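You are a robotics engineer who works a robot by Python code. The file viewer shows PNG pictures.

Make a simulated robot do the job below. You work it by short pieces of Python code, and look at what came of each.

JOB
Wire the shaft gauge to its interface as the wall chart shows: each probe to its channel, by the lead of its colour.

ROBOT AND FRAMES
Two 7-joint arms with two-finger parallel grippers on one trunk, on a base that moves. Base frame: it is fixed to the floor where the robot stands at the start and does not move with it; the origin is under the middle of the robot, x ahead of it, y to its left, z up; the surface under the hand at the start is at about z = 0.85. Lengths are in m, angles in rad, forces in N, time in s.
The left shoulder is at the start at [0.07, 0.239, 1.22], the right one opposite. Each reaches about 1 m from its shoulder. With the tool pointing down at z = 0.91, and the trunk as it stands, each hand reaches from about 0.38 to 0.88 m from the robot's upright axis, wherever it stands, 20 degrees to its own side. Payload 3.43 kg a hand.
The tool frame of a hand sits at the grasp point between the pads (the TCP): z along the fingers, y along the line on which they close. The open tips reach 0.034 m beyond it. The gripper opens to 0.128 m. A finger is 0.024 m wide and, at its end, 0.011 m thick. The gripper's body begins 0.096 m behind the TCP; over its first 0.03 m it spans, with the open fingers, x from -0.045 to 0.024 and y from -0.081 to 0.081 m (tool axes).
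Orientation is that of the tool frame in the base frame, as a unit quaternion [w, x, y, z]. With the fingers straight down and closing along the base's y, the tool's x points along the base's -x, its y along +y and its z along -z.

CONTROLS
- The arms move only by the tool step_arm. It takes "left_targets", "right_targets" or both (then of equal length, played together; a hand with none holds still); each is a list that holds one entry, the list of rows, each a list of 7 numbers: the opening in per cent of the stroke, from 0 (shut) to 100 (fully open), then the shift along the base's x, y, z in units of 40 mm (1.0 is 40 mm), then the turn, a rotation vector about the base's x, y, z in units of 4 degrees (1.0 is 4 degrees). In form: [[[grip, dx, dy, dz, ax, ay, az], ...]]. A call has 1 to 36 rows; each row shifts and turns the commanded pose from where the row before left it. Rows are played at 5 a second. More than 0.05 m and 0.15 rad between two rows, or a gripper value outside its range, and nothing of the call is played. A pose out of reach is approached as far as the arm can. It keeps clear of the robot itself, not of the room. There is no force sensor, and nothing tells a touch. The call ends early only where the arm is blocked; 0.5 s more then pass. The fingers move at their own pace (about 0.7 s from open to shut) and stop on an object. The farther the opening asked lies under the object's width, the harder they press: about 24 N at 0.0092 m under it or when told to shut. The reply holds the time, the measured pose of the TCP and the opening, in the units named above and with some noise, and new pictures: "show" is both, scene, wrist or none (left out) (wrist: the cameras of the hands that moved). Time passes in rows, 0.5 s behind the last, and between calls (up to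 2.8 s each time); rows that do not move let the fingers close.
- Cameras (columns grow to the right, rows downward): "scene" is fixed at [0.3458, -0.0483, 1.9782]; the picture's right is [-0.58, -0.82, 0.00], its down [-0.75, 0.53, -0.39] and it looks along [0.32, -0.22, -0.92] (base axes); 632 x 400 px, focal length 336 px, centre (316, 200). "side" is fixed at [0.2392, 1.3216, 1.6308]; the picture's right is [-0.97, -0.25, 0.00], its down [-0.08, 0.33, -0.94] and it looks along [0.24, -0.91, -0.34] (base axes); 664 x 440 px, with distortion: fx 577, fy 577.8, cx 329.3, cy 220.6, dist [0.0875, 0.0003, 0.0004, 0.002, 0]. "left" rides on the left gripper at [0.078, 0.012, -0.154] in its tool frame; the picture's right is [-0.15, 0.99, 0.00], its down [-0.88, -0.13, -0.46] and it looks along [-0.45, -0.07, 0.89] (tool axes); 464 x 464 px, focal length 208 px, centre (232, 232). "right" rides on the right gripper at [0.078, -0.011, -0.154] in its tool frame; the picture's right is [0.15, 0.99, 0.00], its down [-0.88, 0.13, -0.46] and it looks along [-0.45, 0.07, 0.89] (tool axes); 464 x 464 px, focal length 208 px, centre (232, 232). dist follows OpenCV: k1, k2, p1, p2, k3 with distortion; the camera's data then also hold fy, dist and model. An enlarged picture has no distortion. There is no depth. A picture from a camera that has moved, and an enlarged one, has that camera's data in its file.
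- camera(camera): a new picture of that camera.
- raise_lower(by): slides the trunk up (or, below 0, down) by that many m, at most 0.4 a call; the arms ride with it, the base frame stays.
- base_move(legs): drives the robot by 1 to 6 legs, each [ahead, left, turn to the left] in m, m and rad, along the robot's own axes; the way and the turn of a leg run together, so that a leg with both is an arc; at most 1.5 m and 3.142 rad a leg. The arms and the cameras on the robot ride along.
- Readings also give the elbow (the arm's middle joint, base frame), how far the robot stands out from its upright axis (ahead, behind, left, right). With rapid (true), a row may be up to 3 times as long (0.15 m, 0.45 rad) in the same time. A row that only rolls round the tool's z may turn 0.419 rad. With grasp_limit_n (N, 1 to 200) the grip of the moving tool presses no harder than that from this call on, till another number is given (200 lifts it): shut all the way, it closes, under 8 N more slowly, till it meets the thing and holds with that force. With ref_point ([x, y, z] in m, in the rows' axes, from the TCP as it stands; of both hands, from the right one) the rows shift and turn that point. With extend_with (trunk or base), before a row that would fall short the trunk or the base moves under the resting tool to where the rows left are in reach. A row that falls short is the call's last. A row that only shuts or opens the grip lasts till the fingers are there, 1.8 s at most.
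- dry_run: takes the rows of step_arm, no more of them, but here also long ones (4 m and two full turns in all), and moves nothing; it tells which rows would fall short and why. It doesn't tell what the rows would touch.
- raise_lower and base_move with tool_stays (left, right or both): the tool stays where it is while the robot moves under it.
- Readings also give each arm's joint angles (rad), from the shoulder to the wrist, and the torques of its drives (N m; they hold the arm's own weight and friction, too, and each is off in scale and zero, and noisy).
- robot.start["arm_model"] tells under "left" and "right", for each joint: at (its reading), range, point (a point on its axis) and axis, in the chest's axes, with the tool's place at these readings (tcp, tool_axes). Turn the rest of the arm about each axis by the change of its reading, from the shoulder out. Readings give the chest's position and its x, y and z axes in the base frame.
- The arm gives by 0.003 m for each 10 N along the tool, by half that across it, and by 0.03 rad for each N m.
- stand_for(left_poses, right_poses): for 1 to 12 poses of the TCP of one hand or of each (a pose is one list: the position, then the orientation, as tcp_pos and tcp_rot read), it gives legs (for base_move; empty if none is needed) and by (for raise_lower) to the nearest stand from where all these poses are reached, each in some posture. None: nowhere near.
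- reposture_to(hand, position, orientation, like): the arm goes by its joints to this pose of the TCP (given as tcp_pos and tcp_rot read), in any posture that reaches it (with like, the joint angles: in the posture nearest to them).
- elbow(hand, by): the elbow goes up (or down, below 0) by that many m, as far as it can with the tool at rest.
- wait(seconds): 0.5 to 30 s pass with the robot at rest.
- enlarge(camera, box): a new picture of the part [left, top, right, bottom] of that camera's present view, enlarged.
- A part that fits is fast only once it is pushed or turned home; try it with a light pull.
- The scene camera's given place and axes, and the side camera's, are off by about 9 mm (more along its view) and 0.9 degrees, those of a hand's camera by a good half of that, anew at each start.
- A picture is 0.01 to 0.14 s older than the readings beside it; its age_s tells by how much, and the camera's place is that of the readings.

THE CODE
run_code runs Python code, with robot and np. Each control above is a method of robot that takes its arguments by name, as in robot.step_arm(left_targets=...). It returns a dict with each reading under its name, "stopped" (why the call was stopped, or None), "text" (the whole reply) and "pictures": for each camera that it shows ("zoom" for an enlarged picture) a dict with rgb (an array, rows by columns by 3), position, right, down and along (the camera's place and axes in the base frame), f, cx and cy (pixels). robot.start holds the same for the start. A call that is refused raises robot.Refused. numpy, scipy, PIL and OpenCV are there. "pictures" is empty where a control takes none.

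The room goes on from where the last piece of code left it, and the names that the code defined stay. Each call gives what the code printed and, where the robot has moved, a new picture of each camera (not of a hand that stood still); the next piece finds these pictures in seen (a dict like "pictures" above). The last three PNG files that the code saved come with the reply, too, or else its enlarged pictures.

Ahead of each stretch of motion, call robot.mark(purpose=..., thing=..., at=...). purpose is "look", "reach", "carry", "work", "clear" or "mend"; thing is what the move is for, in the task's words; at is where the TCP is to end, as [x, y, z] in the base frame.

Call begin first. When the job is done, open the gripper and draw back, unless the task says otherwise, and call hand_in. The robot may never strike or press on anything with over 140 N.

Request:
begin()

```text
The code runs in /workdir/runs/start0.
time: 0.0
left_tcp_pos: [0.6379, -0.0179, 1.1241]
left_tcp_rot: [-0.002, 0.0, 1.0, 0.001]
left_finger_gap: 0.128
left_joint angles: [1.698, 0.173, -1.372, 1.382, -1.489, 1.808, -1.909]
left_joint torques: [40.28, 2.33, 13.04, -1.11, -0.13, 0.18, -0.06]
left_elbow: [0.4931, 0.281, 1.2819]
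right_tcp_pos: [0.4464, -0.4065, 1.2108]
right_tcp_rot: [-0.002, 0.0, 1.0, 0.001]
right_finger_gap: 0.128
right_joint angles: [-0.194, 2.208, 0.412, 2.032, -0.941, 1.435, -2.529]
right_joint torques: [11.83, 16.81, 7.69, -4.26, -0.08, 0.04, 0.2]
right_elbow: [0.1494, -0.5755, 1.4756]
trunk travel left (down, up): [-0.7, 0.24]
robot x, y, heading: [0.0008, 0.0004, -0.0]
stands out: [0.687, 0.299, 0.355, 0.667]
chest position: [0.0046, -0.0014, 1.2186]
chest axes: [[1.0, 0.0, -0.0037], [0.0, 1.0, 0.0016], [0.0037, -0.0016, 1.0]]
at 0 s; pictures: scene, right, left, side
```

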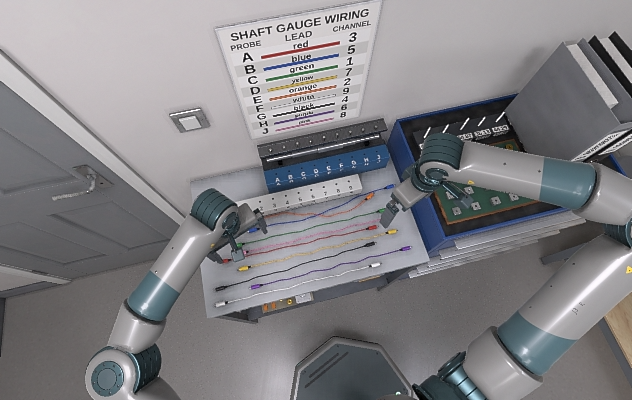

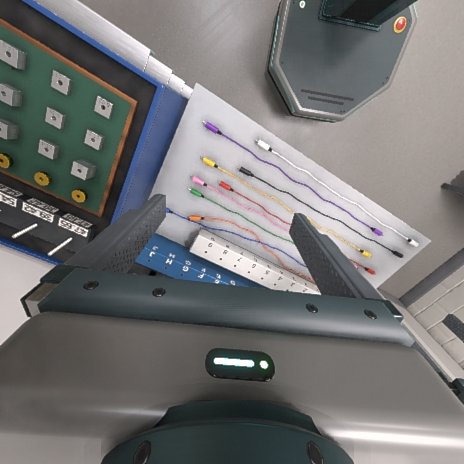

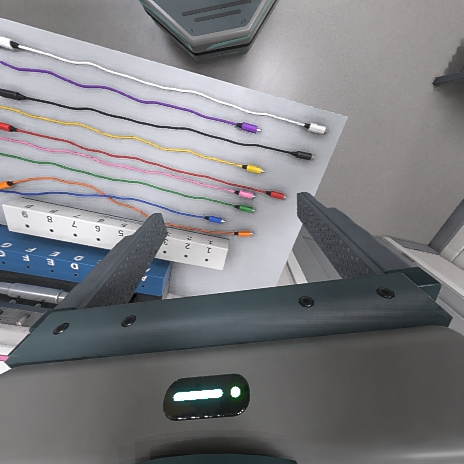

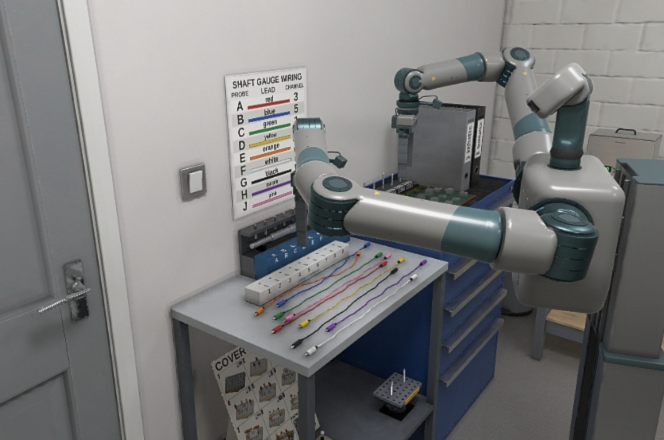

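```python
from PIL import Image
print(robot.start.keys())
print(robot.start['arm_model'])
def save(p,n): Image.fromarray(p['rgb']).save(n)
Z={}
for n,c,b in [('chart','scene',[205,0,395,145]),('boxes','scene',[235,110,405,230]),('bench','scene',[190,160,440,325])]:
    r=robot.enlarge(camera=c,box=b); Z[n]=r['pictures']['zoom']; save(Z[n],n+'.png'); print(r['text']); print({k:v for k,v in Z[n].items() if k!='rgb'},Z[n]['rgb'].shape)
for k,p in robot.start['pictures'].items(): print(k,{a:v for a,v in p.items() if a!='rgb'})
```

```text
dict_keys(['stopped', 'text', 'time', 'left_tcp_pos', 'left_tcp_rot', 'left_finger_gap', 'left_joint angles', 'left_joint torques', 'left_elbow', 'right_tcp_pos', 'right_tcp_rot', 'right_finger_gap', 'right_joint angles', 'right_joint torques', 'right_elbow', 'trunk travel left (down, up)', 'robot x, y, heading', 'stands out', 'chest position', 'chest axes', 'pictures', 'arm_model'])
{'left': {'at': [1.69768, 0.17314, -1.372, 1.383, -1.48877, 1.80851, -1.90974], 'range': [[-1.15192, 2.96706], [-0.40143, 2.56563], [-2.56563, 2.56563], [0.03491, 2.51327], [-2.86234, 2.86234], [-2.00713, 2.00713], [-3.00197, 3.00197]], 'point': [[0.0654, 0.1652, 0.0003], [0.0654, 0.2414, 0.0002], [0.1909, 0.2636, 0.0167], [0.4884, 0.2838, 0.0623], [0.5535, 0.1965, 0.0908], [0.6271, -0.0132, 0.1456], [0.6275, -0.0133, 0.0906]], 'axis': [[0.0, -1.0, 0.0016], [-0.1303, 0.0016, 0.9915], [-0.9766, -0.1725, -0.1281], [0.1615, -0.1961, -0.9672], [-0.3216, 0.9161, -0.2394], [0.9431, 0.3325, 0.0054], [-0.0064, 0.0021, 1.0]], 'slides': [False, False, False, False, False, False, False], 'tcp': [0.6287, -0.0137, -0.0904], 'tool_axes': [[-1.0, 0.0001, -0.0064], [0.0001, 1.0, -0.0021], [0.0064, -0.0021, -1.0]]}, 'right': {'at': [-0.19286, 2.20732, 0.41242, 2.03087, -0.94056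, 1.43536, -2.52828], 'range': [[-1.15192, 2.96706], [-0.40143, 2.56563], [-2.56563, 2.56563], [0.03491, 2.51327], [-2.86234, 2.86234], [-2.00713, 2.00713], [-3.00197, 3.00197]], 'point': [[0.0654, -0.1613, 0.0009], [0.0654, -0.2375, 0.001], [0.0798, -0.3407, 0.0762], [0.1447, -0.5738, 0.2563], [0.2492, -0.5324, 0.2615], [0.4348, -0.4019, 0.2315], [0.4351, -0.4019, 0.1765]], 'axis': [[0.0, -1.0, 0.0016], [-0.9822, 0.0003, 0.1881], [0.1118, -0.8032, 0.5851], [-0.2552, 0.5458, 0.7981], [0.8109, 0.5704, -0.1308], [-0.5758, 0.8176, -0.0049], [0.0063, -0.0015, -1.0]], 'slides': [False, False, False, False, False, False, False], 'tcp': [0.4363, -0.4022, -0.0045], 'tool_axes': [[-1.0, -0.0003, -0.0063], [-0.0002, 1.0, -0.0016], [0.0063, -0.0015, -1.0]]}}
2.76 times; it has an f, cx and cy of its own
{'position': array([ 0.3458, -0.0483,  1.9782]), 'right': array([-0.5762, -0.8173,  0.    ]), 'down': array([-0.7527,  0.5307, -0.3895]), 'along': array([ 0.3183, -0.2244, -0.921 ]), 'f': 926.7, 'cx': 360.1, 'cy': 551.7, 'age_s': 0.027} (400, 632, 3)
3.33 times; it has an f, cx and cy of its own
{'position': array([ 0.3458, -0.0483,  1.9782]), 'right': array([-0.5762, -0.8173,  0.    ]), 'down': array([-0.7527,  0.5307, -0.3895]), 'along': array([ 0.3183, -0.2244, -0.921 ]), 'f': 1119.8, 'cx': 302.7, 'cy': 300.0, 'age_s': 0.027} (400, 632, 3)
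2.42 times; it has an f, cx and cy of its own
{'position': array([ 0.3458, -0.0483,  1.9782]), 'right': array([-0.5762, -0.8173,  0.    ]), 'down': array([-0.7527,  0.5307, -0.3895]), 'along': array([ 0.3183, -0.2244, -0.921 ]), 'f': 814.4, 'cx': 318.4, 'cy': 97.0, 'age_s': 0.027} (400, 632, 3)
scene {'position': array([ 0.3458, -0.0483,  1.9782]), 'right': array([-0.5762, -0.8173,  0.    ]), 'down': array([-0.7527,  0.5307, -0.3895]), 'along': array([ 0.3183, -0.2244, -0.921 ]), 'f': 335.9, 'cx': 316.0, 'cy': 200.0, 'age_s': 0.027}
right {'position': array([ 0.3687, -0.4176,  1.3643]), 'right': array([-0.1479,  0.989 ,  0.0032]), 'down': array([0.881 , 0.1303, 0.4549]), 'along': array([ 0.4494,  0.0701, -0.8906]), 'f': 208.1, 'cx': 232.0, 'cy': 232.0, 'age_s': 0.04}
left {'position': array([ 0.5588, -0.0051,  1.2783]), 'right': array([1.469e-01, 9.891e-01, 9.000e-04]), 'down': array([ 0.8803, -0.1312,  0.456 ]), 'along': array([ 0.4512, -0.0662, -0.89  ]), 'f': 208.1, 'cx': 232.0, 'cy': 232.0, 'age_s': 0.049}
side {'position': array([0.2392, 1.3216, 1.6308]), 'right': array([-0.9681, -0.2504,  0.    ]), 'down': array([-0.0844,  0.3264, -0.9415]), 'along': array([ 0.2357, -0.9115, -0.3371]), 'f': 577.0, 'cx': 329.3, 'cy': 220.6, 'fy': 577.8, 'dist': array([0.0875, 0.0003, 0.0004, 0.002 , 0.    ]), 'model': 'radial', 'age_s': 0.032}
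at 0 s; pictures: chart.png, boxes.png, bench.png
```

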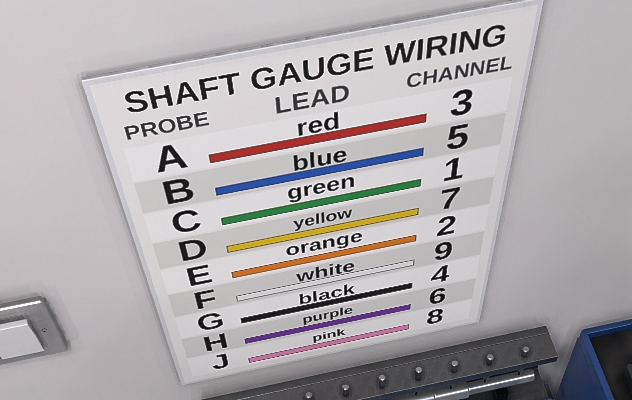

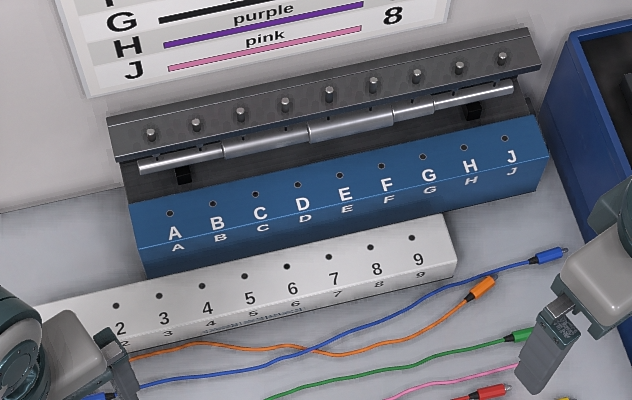

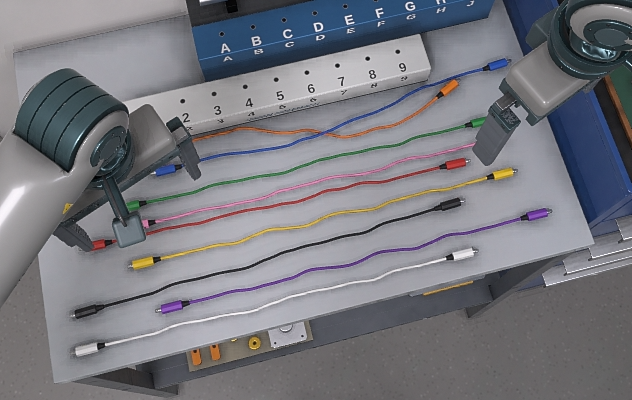

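```python
for n,c,b in [('l1','left',[190,100,340,250]),('l2','left',[0,170,240,330]),('s1','side',[225,200,445,370])]:
    r=robot.enlarge(camera=c,box=b); Z[n]=r['pictures']['zoom']; save(Z[n],n+'.png'); print(r['text']); print({k:v for k,v in Z[n].items() if k!='rgb'},Z[n]['rgb'].shape)
```

```text
3.09 times; it has an f, cx and cy of its own
{'position': array([ 0.5588, -0.0051,  1.2783]), 'right': array([1.469e-01, 9.891e-01, 9.000e-04]), 'down': array([ 0.8803, -0.1312,  0.456 ]), 'along': array([ 0.4512, -0.0662, -0.89  ]), 'f': 643.9, 'cx': 129.9, 'cy': 408.3, 'age_s': 0.049} (464, 464, 3)
1.93 times; it has an f, cx and cy of its own
{'position': array([ 0.5588, -0.0051,  1.2783]), 'right': array([1.469e-01, 9.891e-01, 9.000e-04]), 'down': array([ 0.8803, -0.1312,  0.456 ]), 'along': array([ 0.4512, -0.0662, -0.89  ]), 'f': 402.4, 'cx': 448.5, 'cy': 197.2, 'age_s': 0.049} (464, 464, 3)
2.61 times; it has an f, cx and cy of its own
{'position': array([0.2392, 1.3216, 1.6308]), 'right': array([-0.9681, -0.2504,  0.    ]), 'down': array([-0.0844,  0.3264, -0.9415]), 'along': array([ 0.2357, -0.9115, -0.3371]), 'f': 1505.3, 'cx': 317.5, 'cy': 53.6, 'age_s': 0.032} (441, 664, 3)
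at 0 s; pictures: l1.png, l2.png, s1.png
```

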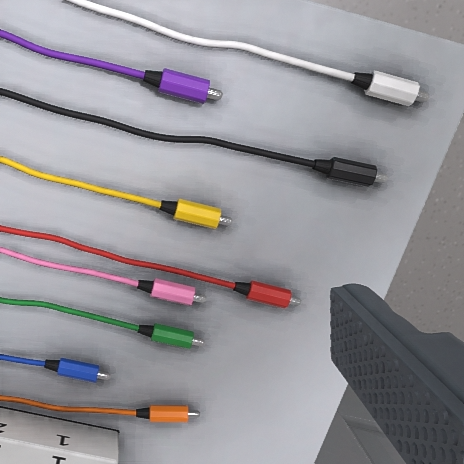

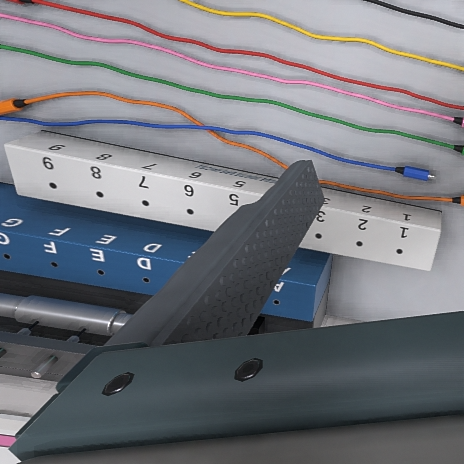

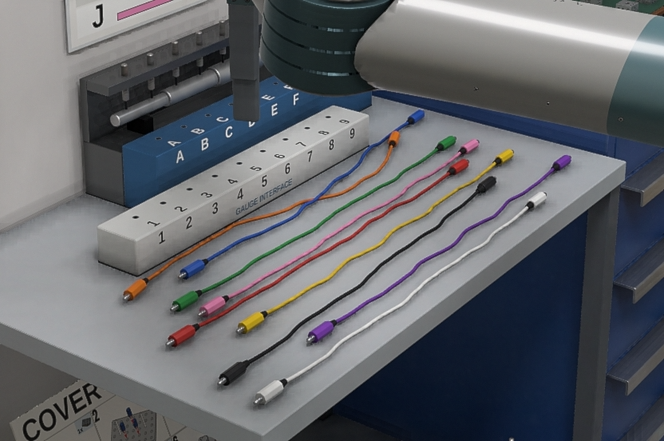

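```python
import time, cv2
from scipy.spatial.transform import Rotation as Rot
np.set_printoptions(precision=4,suppress=True,linewidth=160)
def zoom(c,b):
    return robot.enlarge(camera=c,box=[float(x) for x in b])['pictures']['zoom']
def ray(p,u,v):
    d=np.array(p['along'])+np.array(p['right'])*(u-p['cx'])/p['f']+np.array(p['down'])*(v-p['cy'])/p.get('fy',p['f'])
    return d/np.linalg.norm(d)
def onz(p,u,v,z):
    d=ray(p,u,v); o=np.array(p['position']); return o+d*(z-o[2])/d[2]
def proj(p,X):
    d=np.asarray(X)-np.array(p['position'])
    zz=d@np.array(p['along'])
    return np.stack([p['cx']+p['f']*(d@np.array(p['right']))/zz,p['cy']+p.get('fy',p['f'])*(d@np.array(p['down']))/zz],-1)
def mosaic(c,box,k=6):
    W,H={'scene':(632,400),'side':(664,440),'left':(464,464),'right':(464,464)}[c]
    f0,cx0,cy0={'scene':(335.9,316,200),'side':(577,329.3,220.6),'left':(208.1,232,232),'right':(208.1,232,232)}[c]
    l,t,r,b=box
    F=f0*k; CX=(cx0-l)*k; CY=(cy0-t)*k
    out=np.zeros((int((b-t)*k),int((r-l)*k),3),np.uint8)
    w,h=W/k,H/k
    nx=max(1,int(np.ceil((r-l)/(w*0.93)))); ny=max(1,int(np.ceil((b-t)/(h*0.93))))
    for i in range(nx):
        for j in range(ny):
            xc=l+(i+.5)*(r-l)/nx; yc=t+(j+.5)*(b-t)/ny
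            xc=min(max(xc,w/2),W-w/2); yc=min(max(yc,h/2),H-h/2)
            p=zoom(c,[xc-w/2,yc-h/2,xc+w/2,yc+h/2])
            s=F/p['f']
            # pixel centres at +0.5
            M=np.array([[s,0,CX-p['cx']*s+0.5*s-0.5],[0,s,CY-p['cy']*s+0.5*s-0.5]])
            im=cv2.warpAffine(p['rgb'],M,out.shape[1::-1],flags=cv2.INTER_LINEAR,borderMode=cv2.BORDER_REPLICATE)
            m=cv2.warpAffine(np.ones(p['rgb'].shape[:2],np.uint8),M,out.shape[1::-1],flags=cv2.INTER_NEAREST)>0
            out[m]=im[m]
    q={kk:p[kk] for kk in ('position','right','down','along')}; q.update(rgb=out,f=F,cx=CX,cy=CY,cam=c)
    return q
t0=time.time()
M0={}
M0['scene']=mosaic('scene',[185,110,445,325])
M0['left']=mosaic('left',[0,10,360,320])
M0['right']=mosaic('right',[130,70,440,300])
M0['side']=mosaic('side',[160,200,460,390])
print(time.time()-t0)
for k in M0: save(M0[k],'m0_'+k+'.png')
```

```text
39.0843870639801
at 0 s; pictures: m0_scene.png, m0_right.png, m0_side.png
```

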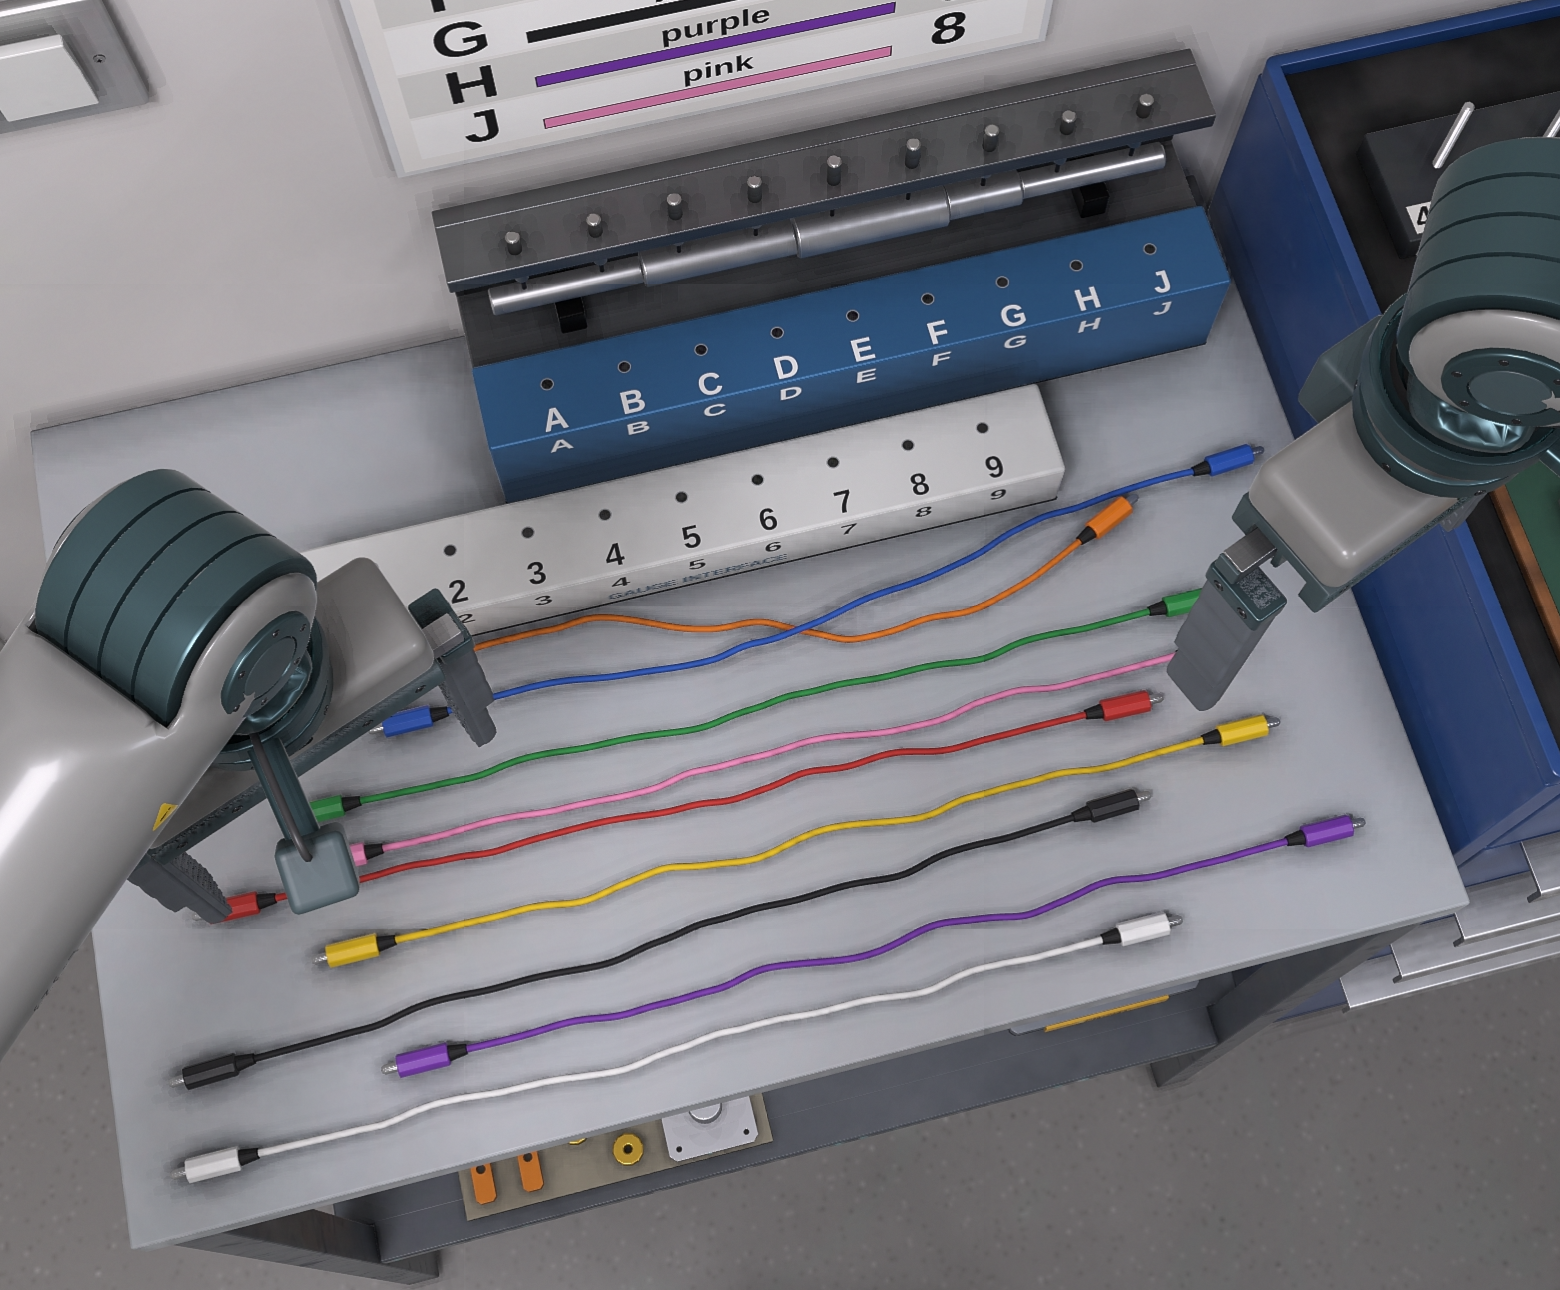

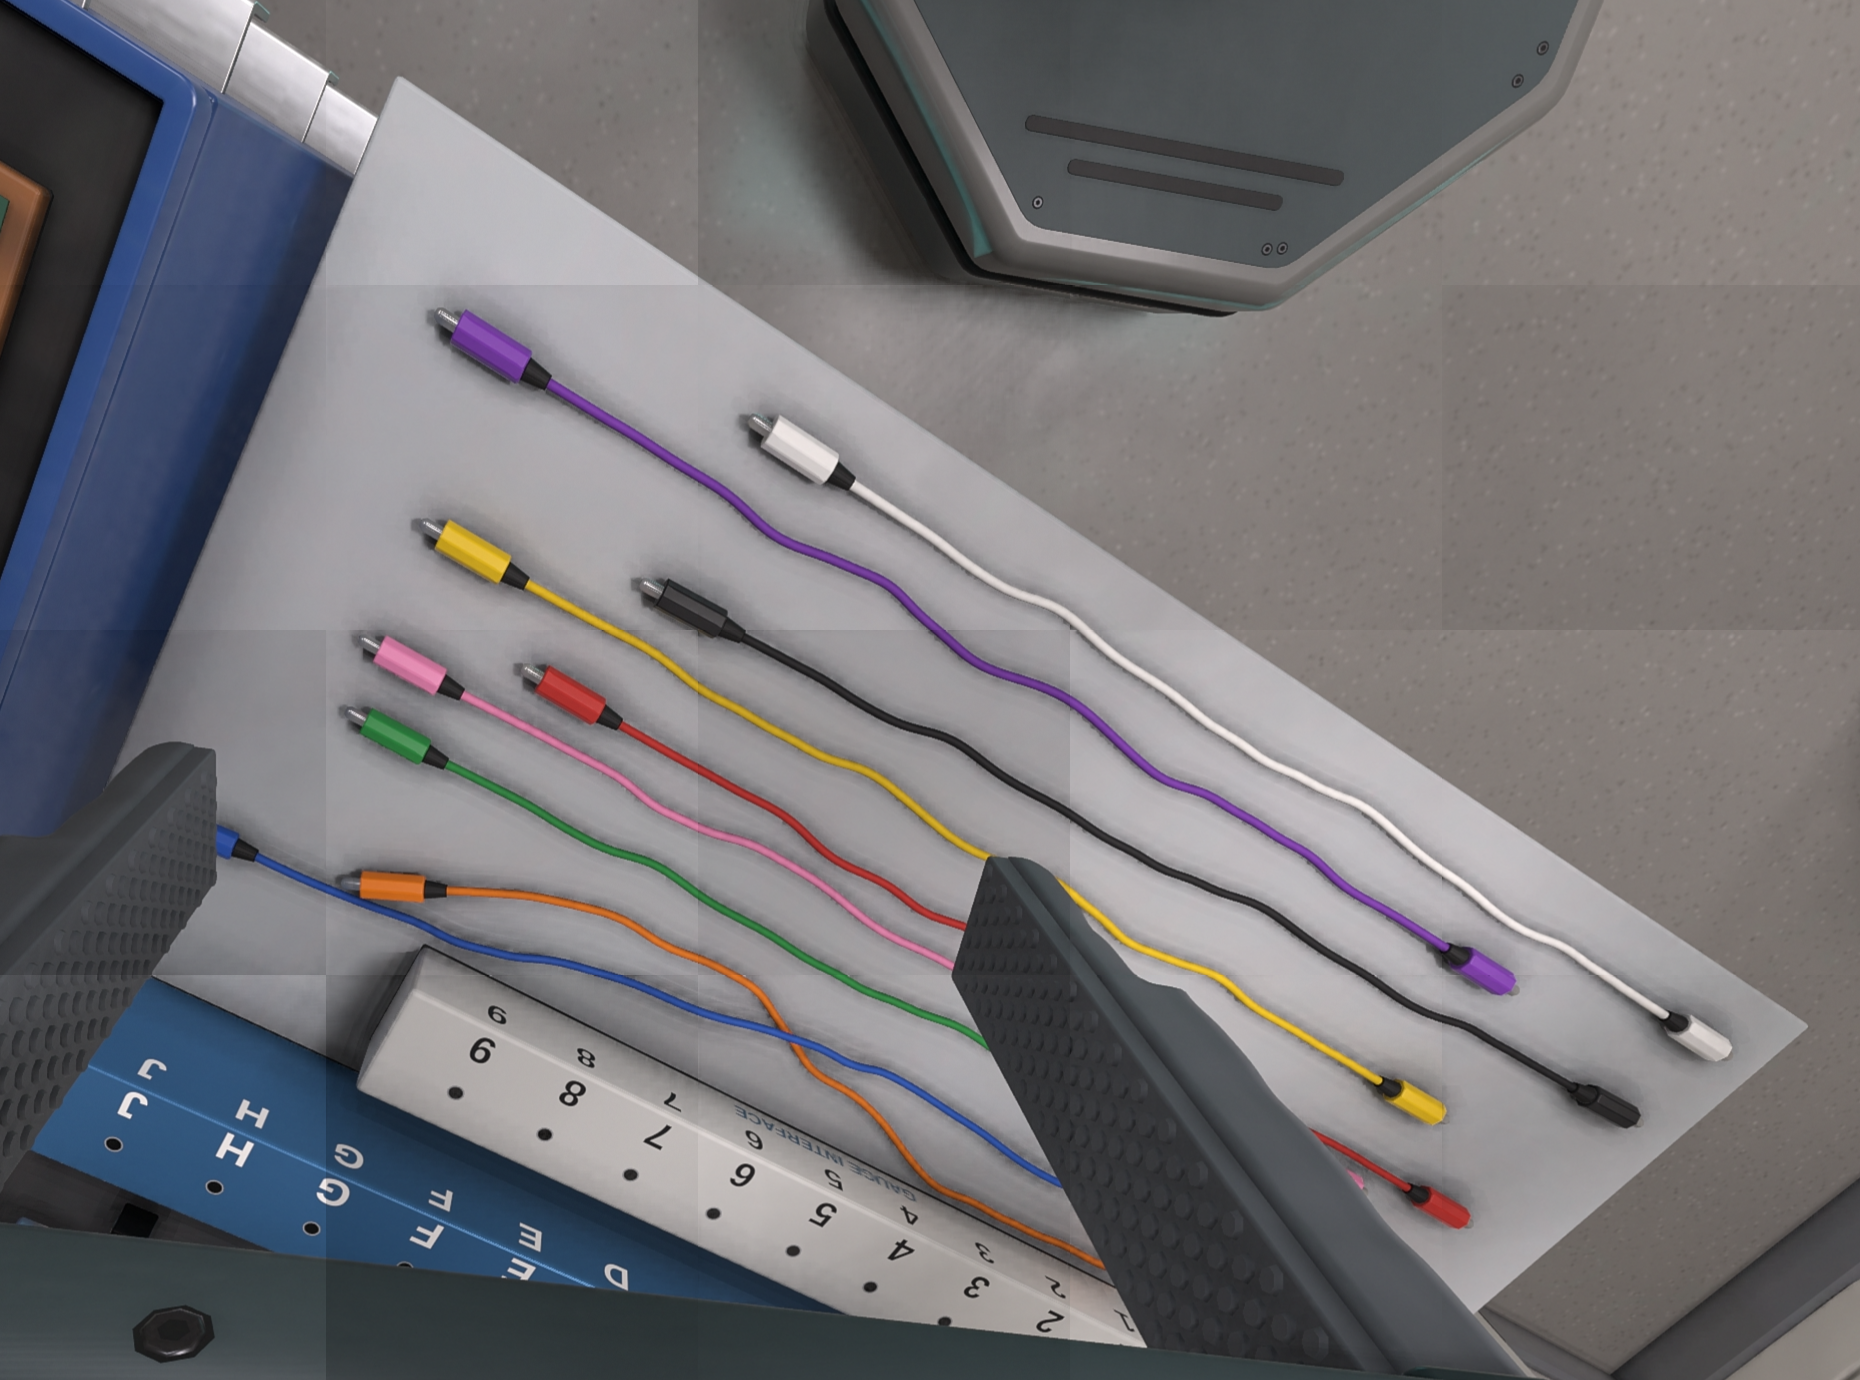

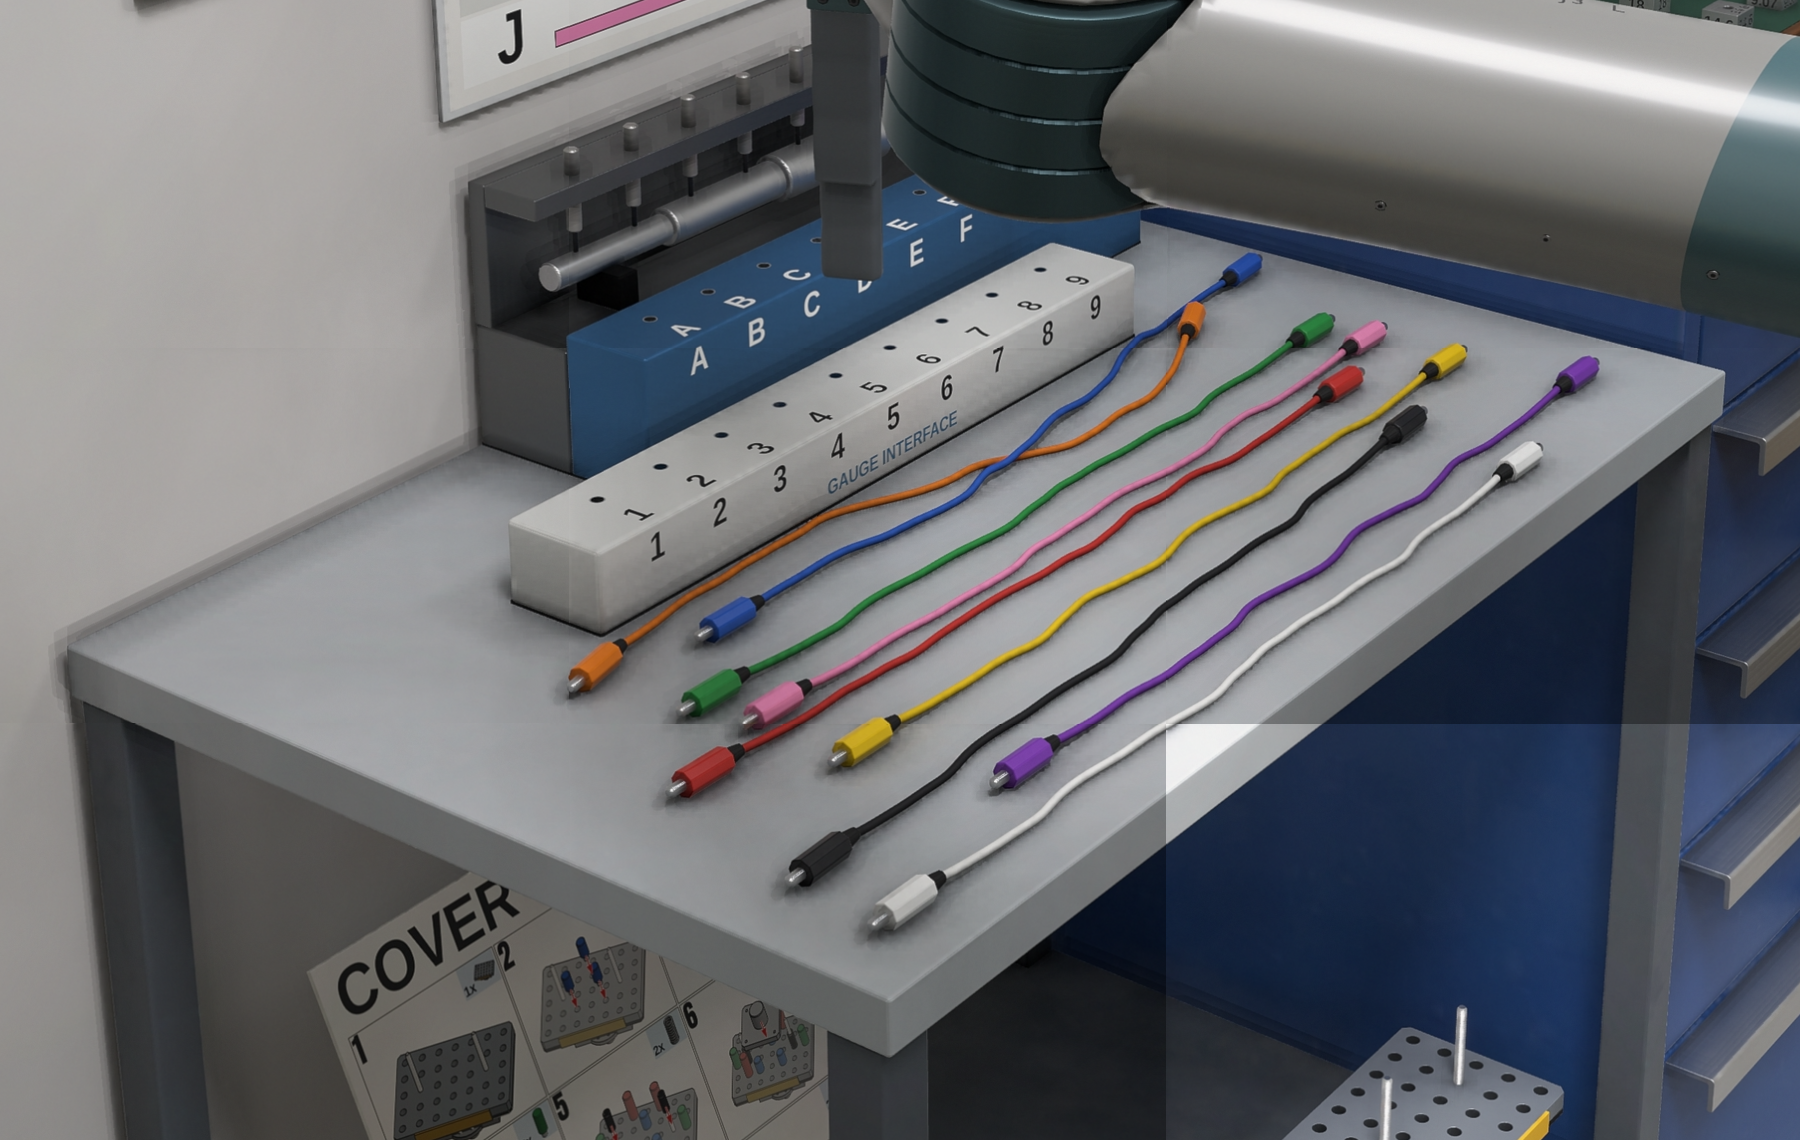

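View /workdir/runs/start0/m0_left.png

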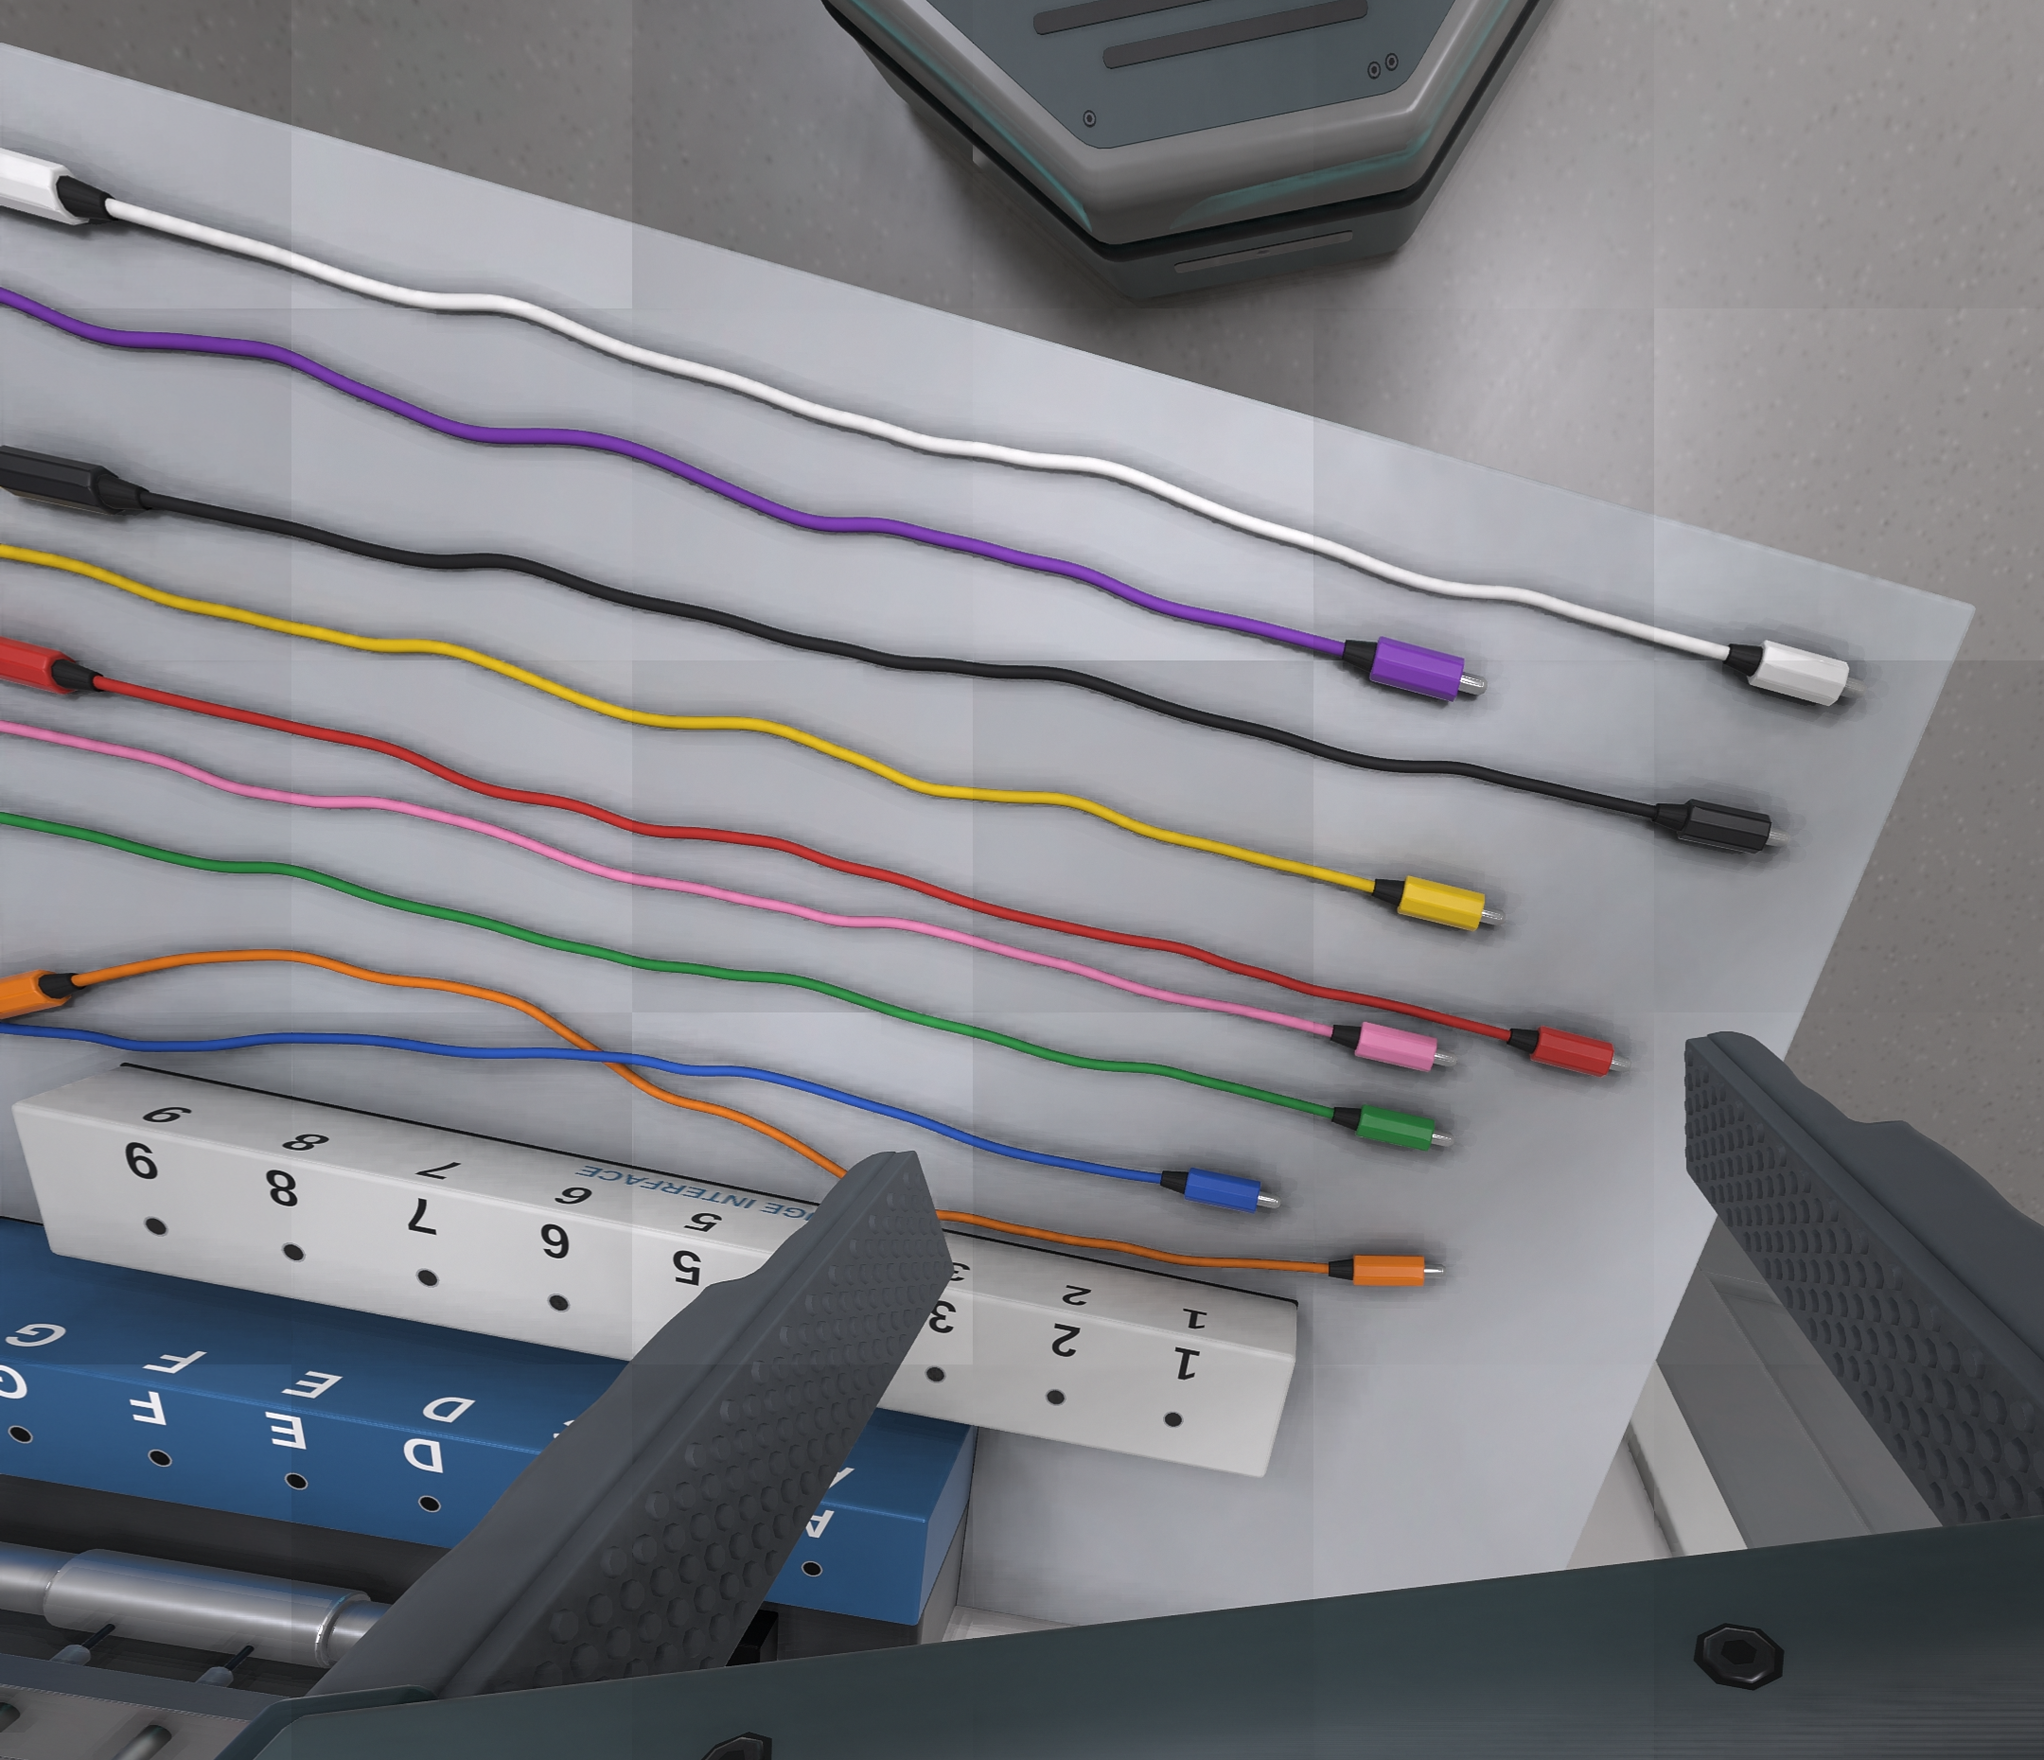

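```python
from scipy.optimize import least_squares
from scipy import ndimage as ndi
def blob(img,u,v,r=14):
    g=img.astype(float).max(2)
    u0,v0=int(round(u)),int(round(v))
    x0,y0=max(u0-r,0),max(v0-r,0)
    w=g[y0:v0+r+1,x0:u0+r+1]
    lo=np.percentile(w,2); bg=np.percentile(w,70)
    m=w<(lo+bg)/2
    lab,n=ndi.label(m)
    if n==0: return None
    cs=ndi.center_of_mass(m,lab,range(1,n+1)); sz=ndi.sum(m,lab,range(1,n+1))
    i=int(np.argmin([np.hypot(c[1]+x0-u,c[0]+y0-v)+(100 if s<8 else 0) for c,s in zip(cs,sz)]))
    mm=ndi.binary_fill_holes(lab==i+1)
    c=ndi.center_of_mass(mm)
    return np.array([c[1]+x0+.5,c[0]+y0+.5])
k=2160/2072
H0={'scene':{'2':(450,550),'3':(528,532),'4':(605,515),'5':(681,497),'6':(757,480),'7':(833,462),'8':(908,445),'9':(982,428),'A':(547,384),'B':(624,367),'C':(701,349),'D':(777,332),'E':(852,315),'F':(927,299),'G':(1002,282),'H':(1076,265),'J':(1150,248)},
'right':{'9':(456,1093),'8':(545,1134),'7':(630,1174),'6':(713,1213),'5':(793,1251),'4':(870,1287),'J':(114,1144),'H':(214,1187),'G':(311,1228)},
'left':{a:(b[0]*k,b[1]*k) for a,b in {'9':(158,1243),'8':(297,1269),'7':(433,1295),'6':(566,1320),'3':(948,1393),'2':(1070,1416),'1':(1189,1439),'G':(21,1454),'F':(162,1477),'E':(300,1501),'D':(435,1524),'A':(823,1590)}.items()},
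'side':{'1':(597,499),'2':(660,467),'3':(721,435),'4':(779,405),'5':(835,375),'6':(889,348),'7':(941,321),'8':(992,295),'9':(1040,269),'A':(650,319),'B':(708,292),'C':(764,265),'F':(919,192)}}
OBS0=[]
for c in H0:
    for n,(u,v) in H0[c].items():
        b=blob(M0[c]['rgb'],u,v); 
        if np.hypot(*(b-[u,v]))>2.5: print('odd',c,n,b,u,v)
        OBS0.append((c,n,b,0.5))
for c,n,uv in [('scene','FL',(132,1248)),('scene','FR',(1467,903)),('scene','BL',(32,430)),('right','FR',(399,76)),('right','FL',(1808,1026)),('left','FL',(2002*k,615*k)),('side','FL',(890,999)),('side','FR',(1724,372)),('side','BL',(68,648)),
  ('left','s1',(1104*k,120*k)),('left','s2',(1393*k,71*k)),('left','s3',(1411*k,62*k)),('right','s1',(1037.5,202)),('right','s2',(1267,249)),('right','s3',(1282.5,248))]:
    OBS0.append((c,n,np.array(uv,float),2.0))
COL={'red':0,'blue':0}
# plug centres as tie points (body blobs, by eye)
PL={'scene':{'whiteL':(212,1166),'blackL':(211,1072),'purpleL':(424,1060),'yellowL':(352,950),'blueL':(408,720),'whiteR':(1143,930),'purpleR':(1327,832),'blackR':(1114,806),'yellowR':(1243,730),'redR':(1125,706),'orangeR':(1109,518),'blueR':(1230,460)},
'side':{'whiteL':(907,900),'blackL':(822,857),'purpleL':(1024,762),'yellowL':(864,741),'redL':(704,772),'pinkL':(776,704),'greenL':(714,691),'blueL':(729,619),'orangeL':(597,667),'whiteR':(1522,459),'purpleR':(1579,373),'blackR':(1406,423),'yellowR':(1446,361),'redR':(1342,383),'pinkR':(1367,337),'greenR':(1313,329),'orangeR':(1192,319),'blueR':(1243,268)},
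'right':{'whiteL':(1703,1038),'blackL':(1611,1105),'purpleL':(1486,971),'yellowL':(1418,1102),'redL':(1443,1208),'whiteR':(800,450),'purpleR':(491,346),'blackR':(691,608),'yellowR':(473,551),'redR':(570,695),'pinkR':(409,665),'greenR':(395,736),'orangeR':(392,886)},
'left':{a:(b[0]*k,b[1]*k) for a,b in {'whiteL':(1823,682),'blackL':(1748,838),'purpleL':(1436,678),'yellowL':(1461,915),'redL':(1593,1066),'pinkL':(1415,1061),'greenL':(1415,1143),'blueL':(1239,1207),'orangeL':(1408,1288)}.items()}}
for c in PL:
    for n,uv in PL[c].items(): OBS0.append((c,n,np.array(uv,float),1.5))
SOCK=list('123456789')+list('ABCDEFGHJ')
def corr(p,d):
    R=Rot.from_rotvec(d[3:]).as_matrix(); q=dict(p)
    q['position']=np.array(p['position'])+d[:3]
    for a in('right','down','along'): q[a]=R@np.array(p[a])
    return q
cams=['scene','side','left','right']
free=sorted({o[1] for o in OBS0 if o[1] not in SOCK})
def tri(obs):
    A=np.zeros((3,3));b=np.zeros(3)
    for p,uv in obs:
        d=ray(p,*uv);P=np.eye(3)-np.outer(d,d);A+=P;b+=P@p['position']
    return np.linalg.solve(A,b)
X0=[tri([(M0[o[0]],o[2]) for o in OBS0 if o[1]==n]) for n in free]
def socks(g):
    S={}
    for row,gg in (('123456789',g[:5]),('ABCDEFGHJ',g[5:10])):
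        for i,n in enumerate(row):
            S[n]=np.array([gg[0]+(i-4)*gg[4]*np.cos(gg[3]),gg[1]+(i-4)*gg[4]*np.sin(gg[3]),gg[2]])
    return S
g0=[]
for a,b in(('3','7'),('A','G')):
    pa=tri([(M0[o[0]],o[2]) for o in OBS0 if o[1]==a]);pb=tri([(M0[o[0]],o[2]) for o in OBS0 if o[1]==b]); g0+=list((pa+pb)/2)+[np.arctan2(*(pb-pa)[1::-1]),0.04]
def res(x):
    C={c:corr(M0[c],x[6*i:6*i+6]) for i,c in enumerate(cams)}
    S=socks(x[24:34]); S.update({n:x[35+3*i:38+3*i] for i,n in enumerate(free)})
    r=[(proj(C[c],S[n])-uv)/s for c,n,uv,s in OBS0]
    for i,c in enumerate(cams):
        f=1 if i<2 else .55
        r.append(x[6*i:6*i+3]/(0.006*f)); r.append(x[6*i+3:6*i+6]/(0.009*f))
    r.append([(S[n][2]-x[34])/0.0005 for n in free if n[-1] in 'LR' and len(n)>2])
    r.append([(S['FL'][2]-S['FR'][2])/.001,(S['FL'][2]-S['BL'][2])/.001])
    return np.concatenate(r)
sol=least_squares(res,np.r_[np.zeros(24),g0,0.857,np.ravel(X0)],x_scale=0.01)
x=sol.x; print(sol.cost,len(sol.fun)); print(x[:24].reshape(4,6)); print(x[24:35], np.degrees(x[[27,32]]))
P0={n:x[35+3*i:38+3*i] for i,n in enumerate(free)}; S0=socks(x[24:34]); X_BA0=x.copy()
for n in P0: print(n,P0[n])
for n in S0: print(n,S0[n])
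```

```text
18.400786423382073 280
[[-0.0072  0.0021  0.0012  0.0083  0.016  -0.008 ]
 [-0.0015 -0.0022 -0.0055 -0.0021 -0.0016  0.0017]
 [ 0.0039 -0.0005 -0.0042  0.0022 -0.0005  0.0026]
 [-0.0012  0.0005  0.0054  0.0019 -0.0051 -0.0007]]
[ 0.7497 -0.2689  0.8929 -1.9461  0.0459  0.7734 -0.4095  0.928  -1.9446  0.0459  0.8546] [-111.5035 -111.4185]
BL [1.0384 0.023  0.846 ]
FL [0.5798 0.2042 0.8463]
FR [ 0.3027 -0.4985  0.8464]
blackL [0.6333 0.1237 0.8545]
blackR [ 0.4625 -0.3686  0.8546]
blueL [ 0.7404 -0.0675  0.8544]
blueR [ 0.5894 -0.5637  0.8546]
greenL [0.7239 0.0021 0.8547]
greenR [ 0.533  -0.483   0.8546]
orangeL [ 0.7842 -0.0074  0.8545]
orangeR [ 0.6025 -0.4795  0.8546]
pinkL [0.6929 0.0057 0.8546]
pinkR [ 0.5019 -0.4794  0.8546]
purpleL [0.5713 0.0266 0.8545]
purpleR [ 0.3801 -0.4581  0.8546]
redL [0.7044 0.0695 0.8544]
redR [ 0.5048 -0.4121  0.8546]
s1 [ 0.2361 -0.1039  0.2562]
s2 [0.2397 0.0814 0.2565]
s3 [0.2372 0.0931 0.2565]
whiteL [0.59   0.1468 0.8547]
whiteR [ 0.3979 -0.3377  0.8547]
yellowL [0.6446 0.0273 0.8546]
yellowR [ 0.4536 -0.4578  0.8545]
1 [ 0.8169 -0.0981  0.8929]
2 [ 0.8001 -0.1408  0.8929]
3 [ 0.7833 -0.1835  0.8929]
4 [ 0.7665 -0.2262  0.8929]
5 [ 0.7497 -0.2689  0.8929]
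6 [ 0.7328 -0.3116  0.8929]
7 [ 0.716  -0.3543  0.8929]
8 [ 0.6992 -0.397   0.8929]
9 [ 0.6824 -0.4397  0.8929]
A [ 0.8404 -0.2387  0.928 ]
B [ 0.8237 -0.2814  0.928 ]
C [ 0.8069 -0.3241  0.928 ]
D [ 0.7902 -0.3668  0.928 ]
E [ 0.7734 -0.4095  0.928 ]
F [ 0.7567 -0.4522  0.928 ]
G [ 0.7399 -0.495   0.928 ]
H [ 0.7231 -0.5377  0.928 ]
J [ 0.7064 -0.5804  0.928 ]
at 0 s; pictures: none, as the robot has not moved
```

```python
TH=np.radians(-21.46)
Nn=np.array([np.cos(TH),np.sin(TH),0]); Ll=np.array([-np.sin(TH),np.cos(TH),0]); Zz=np.array([0,0,1.])
RT=np.c_[Nn,Ll,Zz]
def T2B(p): return RT@np.asarray(p,float)
def B2T(p): return RT.T@np.asarray(p,float)
CC={c:corr(M0[c],X_BA0[6*i:6*i+6]) for i,c in enumerate(cams)}
def ortho(p,z,nr,lr,res=0.0006,grid=0.05):
    ns=np.arange(nr[1],nr[0],-res)-res/2; ls=np.arange(lr[1],lr[0],-res)-res/2
    LL,NN=np.meshgrid(ls,ns)
    X=NN[...,None]*Nn+LL[...,None]*Ll+z*Zz
    uv=proj(p,X)-0.5
    im=cv2.remap(p['rgb'],uv[...,0].astype(np.float32),uv[...,1].astype(np.float32),cv2.INTER_CUBIC)
    im=np.ascontiguousarray(im)
    if grid:
        for n in np.arange(np.ceil(nr[0]/grid)*grid,nr[1],grid):
            y=int((nr[1]-n)/res); cv2.line(im,(0,y),(8,y),(255,0,0),1); cv2.putText(im,'%d'%round(n*1000),(10,y+4),0,0.4,(200,0,0),1)
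        for l in np.arange(np.ceil(lr[0]/grid)*grid,lr[1],grid):
            xx=int((lr[1]-l)/res); cv2.line(im,(xx,0),(xx,8),(255,0,0),1); cv2.putText(im,'%d'%round(l*1000),(xx-12,20),0,0.4,(200,0,0),1)
    return im
def savei(im,n): Image.fromarray(im).save(n)
for n in P0: print(n,B2T(P0[n]))
for n in '19AJ': print(n,B2T(S0[n]))
c=B2T(P0['purpleR']); a=ortho(CC['right'],c[2],(c[0]-.02,c[0]+.02),(c[1]-.035,c[1]+.035),0.0001,0.005)
c=B2T(P0['blueL']); b=ortho(CC['left'],c[2],(c[0]-.02,c[0]+.02),(c[1]-.035,c[1]+.035),0.0001,0.005)
savei(np.vstack([a[:400,:700],b[:400,:700]]),'plug.png')
im=M0['side']['rgb'][640:950,650:1000]; savei(cv2.resize(im,None,fx=2.5,fy=2.5,interpolation=cv2.INTER_CUBIC),'plugside.png')
```

```text
BL [0.958  0.4013 0.846 ]
FL [0.4649 0.4022 0.8463]
FR [ 0.4641 -0.3532  0.8464]
blackL [0.5441 0.3469 0.8545]
blackR [ 0.5653 -0.1739  0.8546]
blueL [0.7138 0.2081 0.8544]
blueR [ 0.7548 -0.309   0.8546]
greenL [0.673  0.2668 0.8547]
greenR [ 0.6728 -0.2545  0.8546]
orangeL [0.7325 0.28   0.8545]
orangeR [ 0.7361 -0.2259  0.8546]
pinkL [0.6427 0.2588 0.8546]
pinkR [ 0.6425 -0.2625  0.8546]
purpleL [0.522  0.2338 0.8545]
purpleR [ 0.5214 -0.2872  0.8546]
redL [0.6301 0.3224 0.8544]
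redR [ 0.6205 -0.1988  0.8546]
s1 [ 0.2578 -0.0103  0.2562]
s2 [0.1933 0.1635 0.2565]
s3 [0.1867 0.1734 0.2565]
whiteL [0.4953 0.3525 0.8547]
whiteR [ 0.4938 -0.1687  0.8547]
yellowL [0.5899 0.2613 0.8546]
yellowR [ 0.5896 -0.2601  0.8545]
1 [0.7962 0.2075 0.8929]
9 [ 0.7959 -0.1596  0.8929]
A [0.8695 0.0854 0.928 ]
J [ 0.8698 -0.2817  0.928 ]
at 0 s; pictures: plug.png, plugside.png
```

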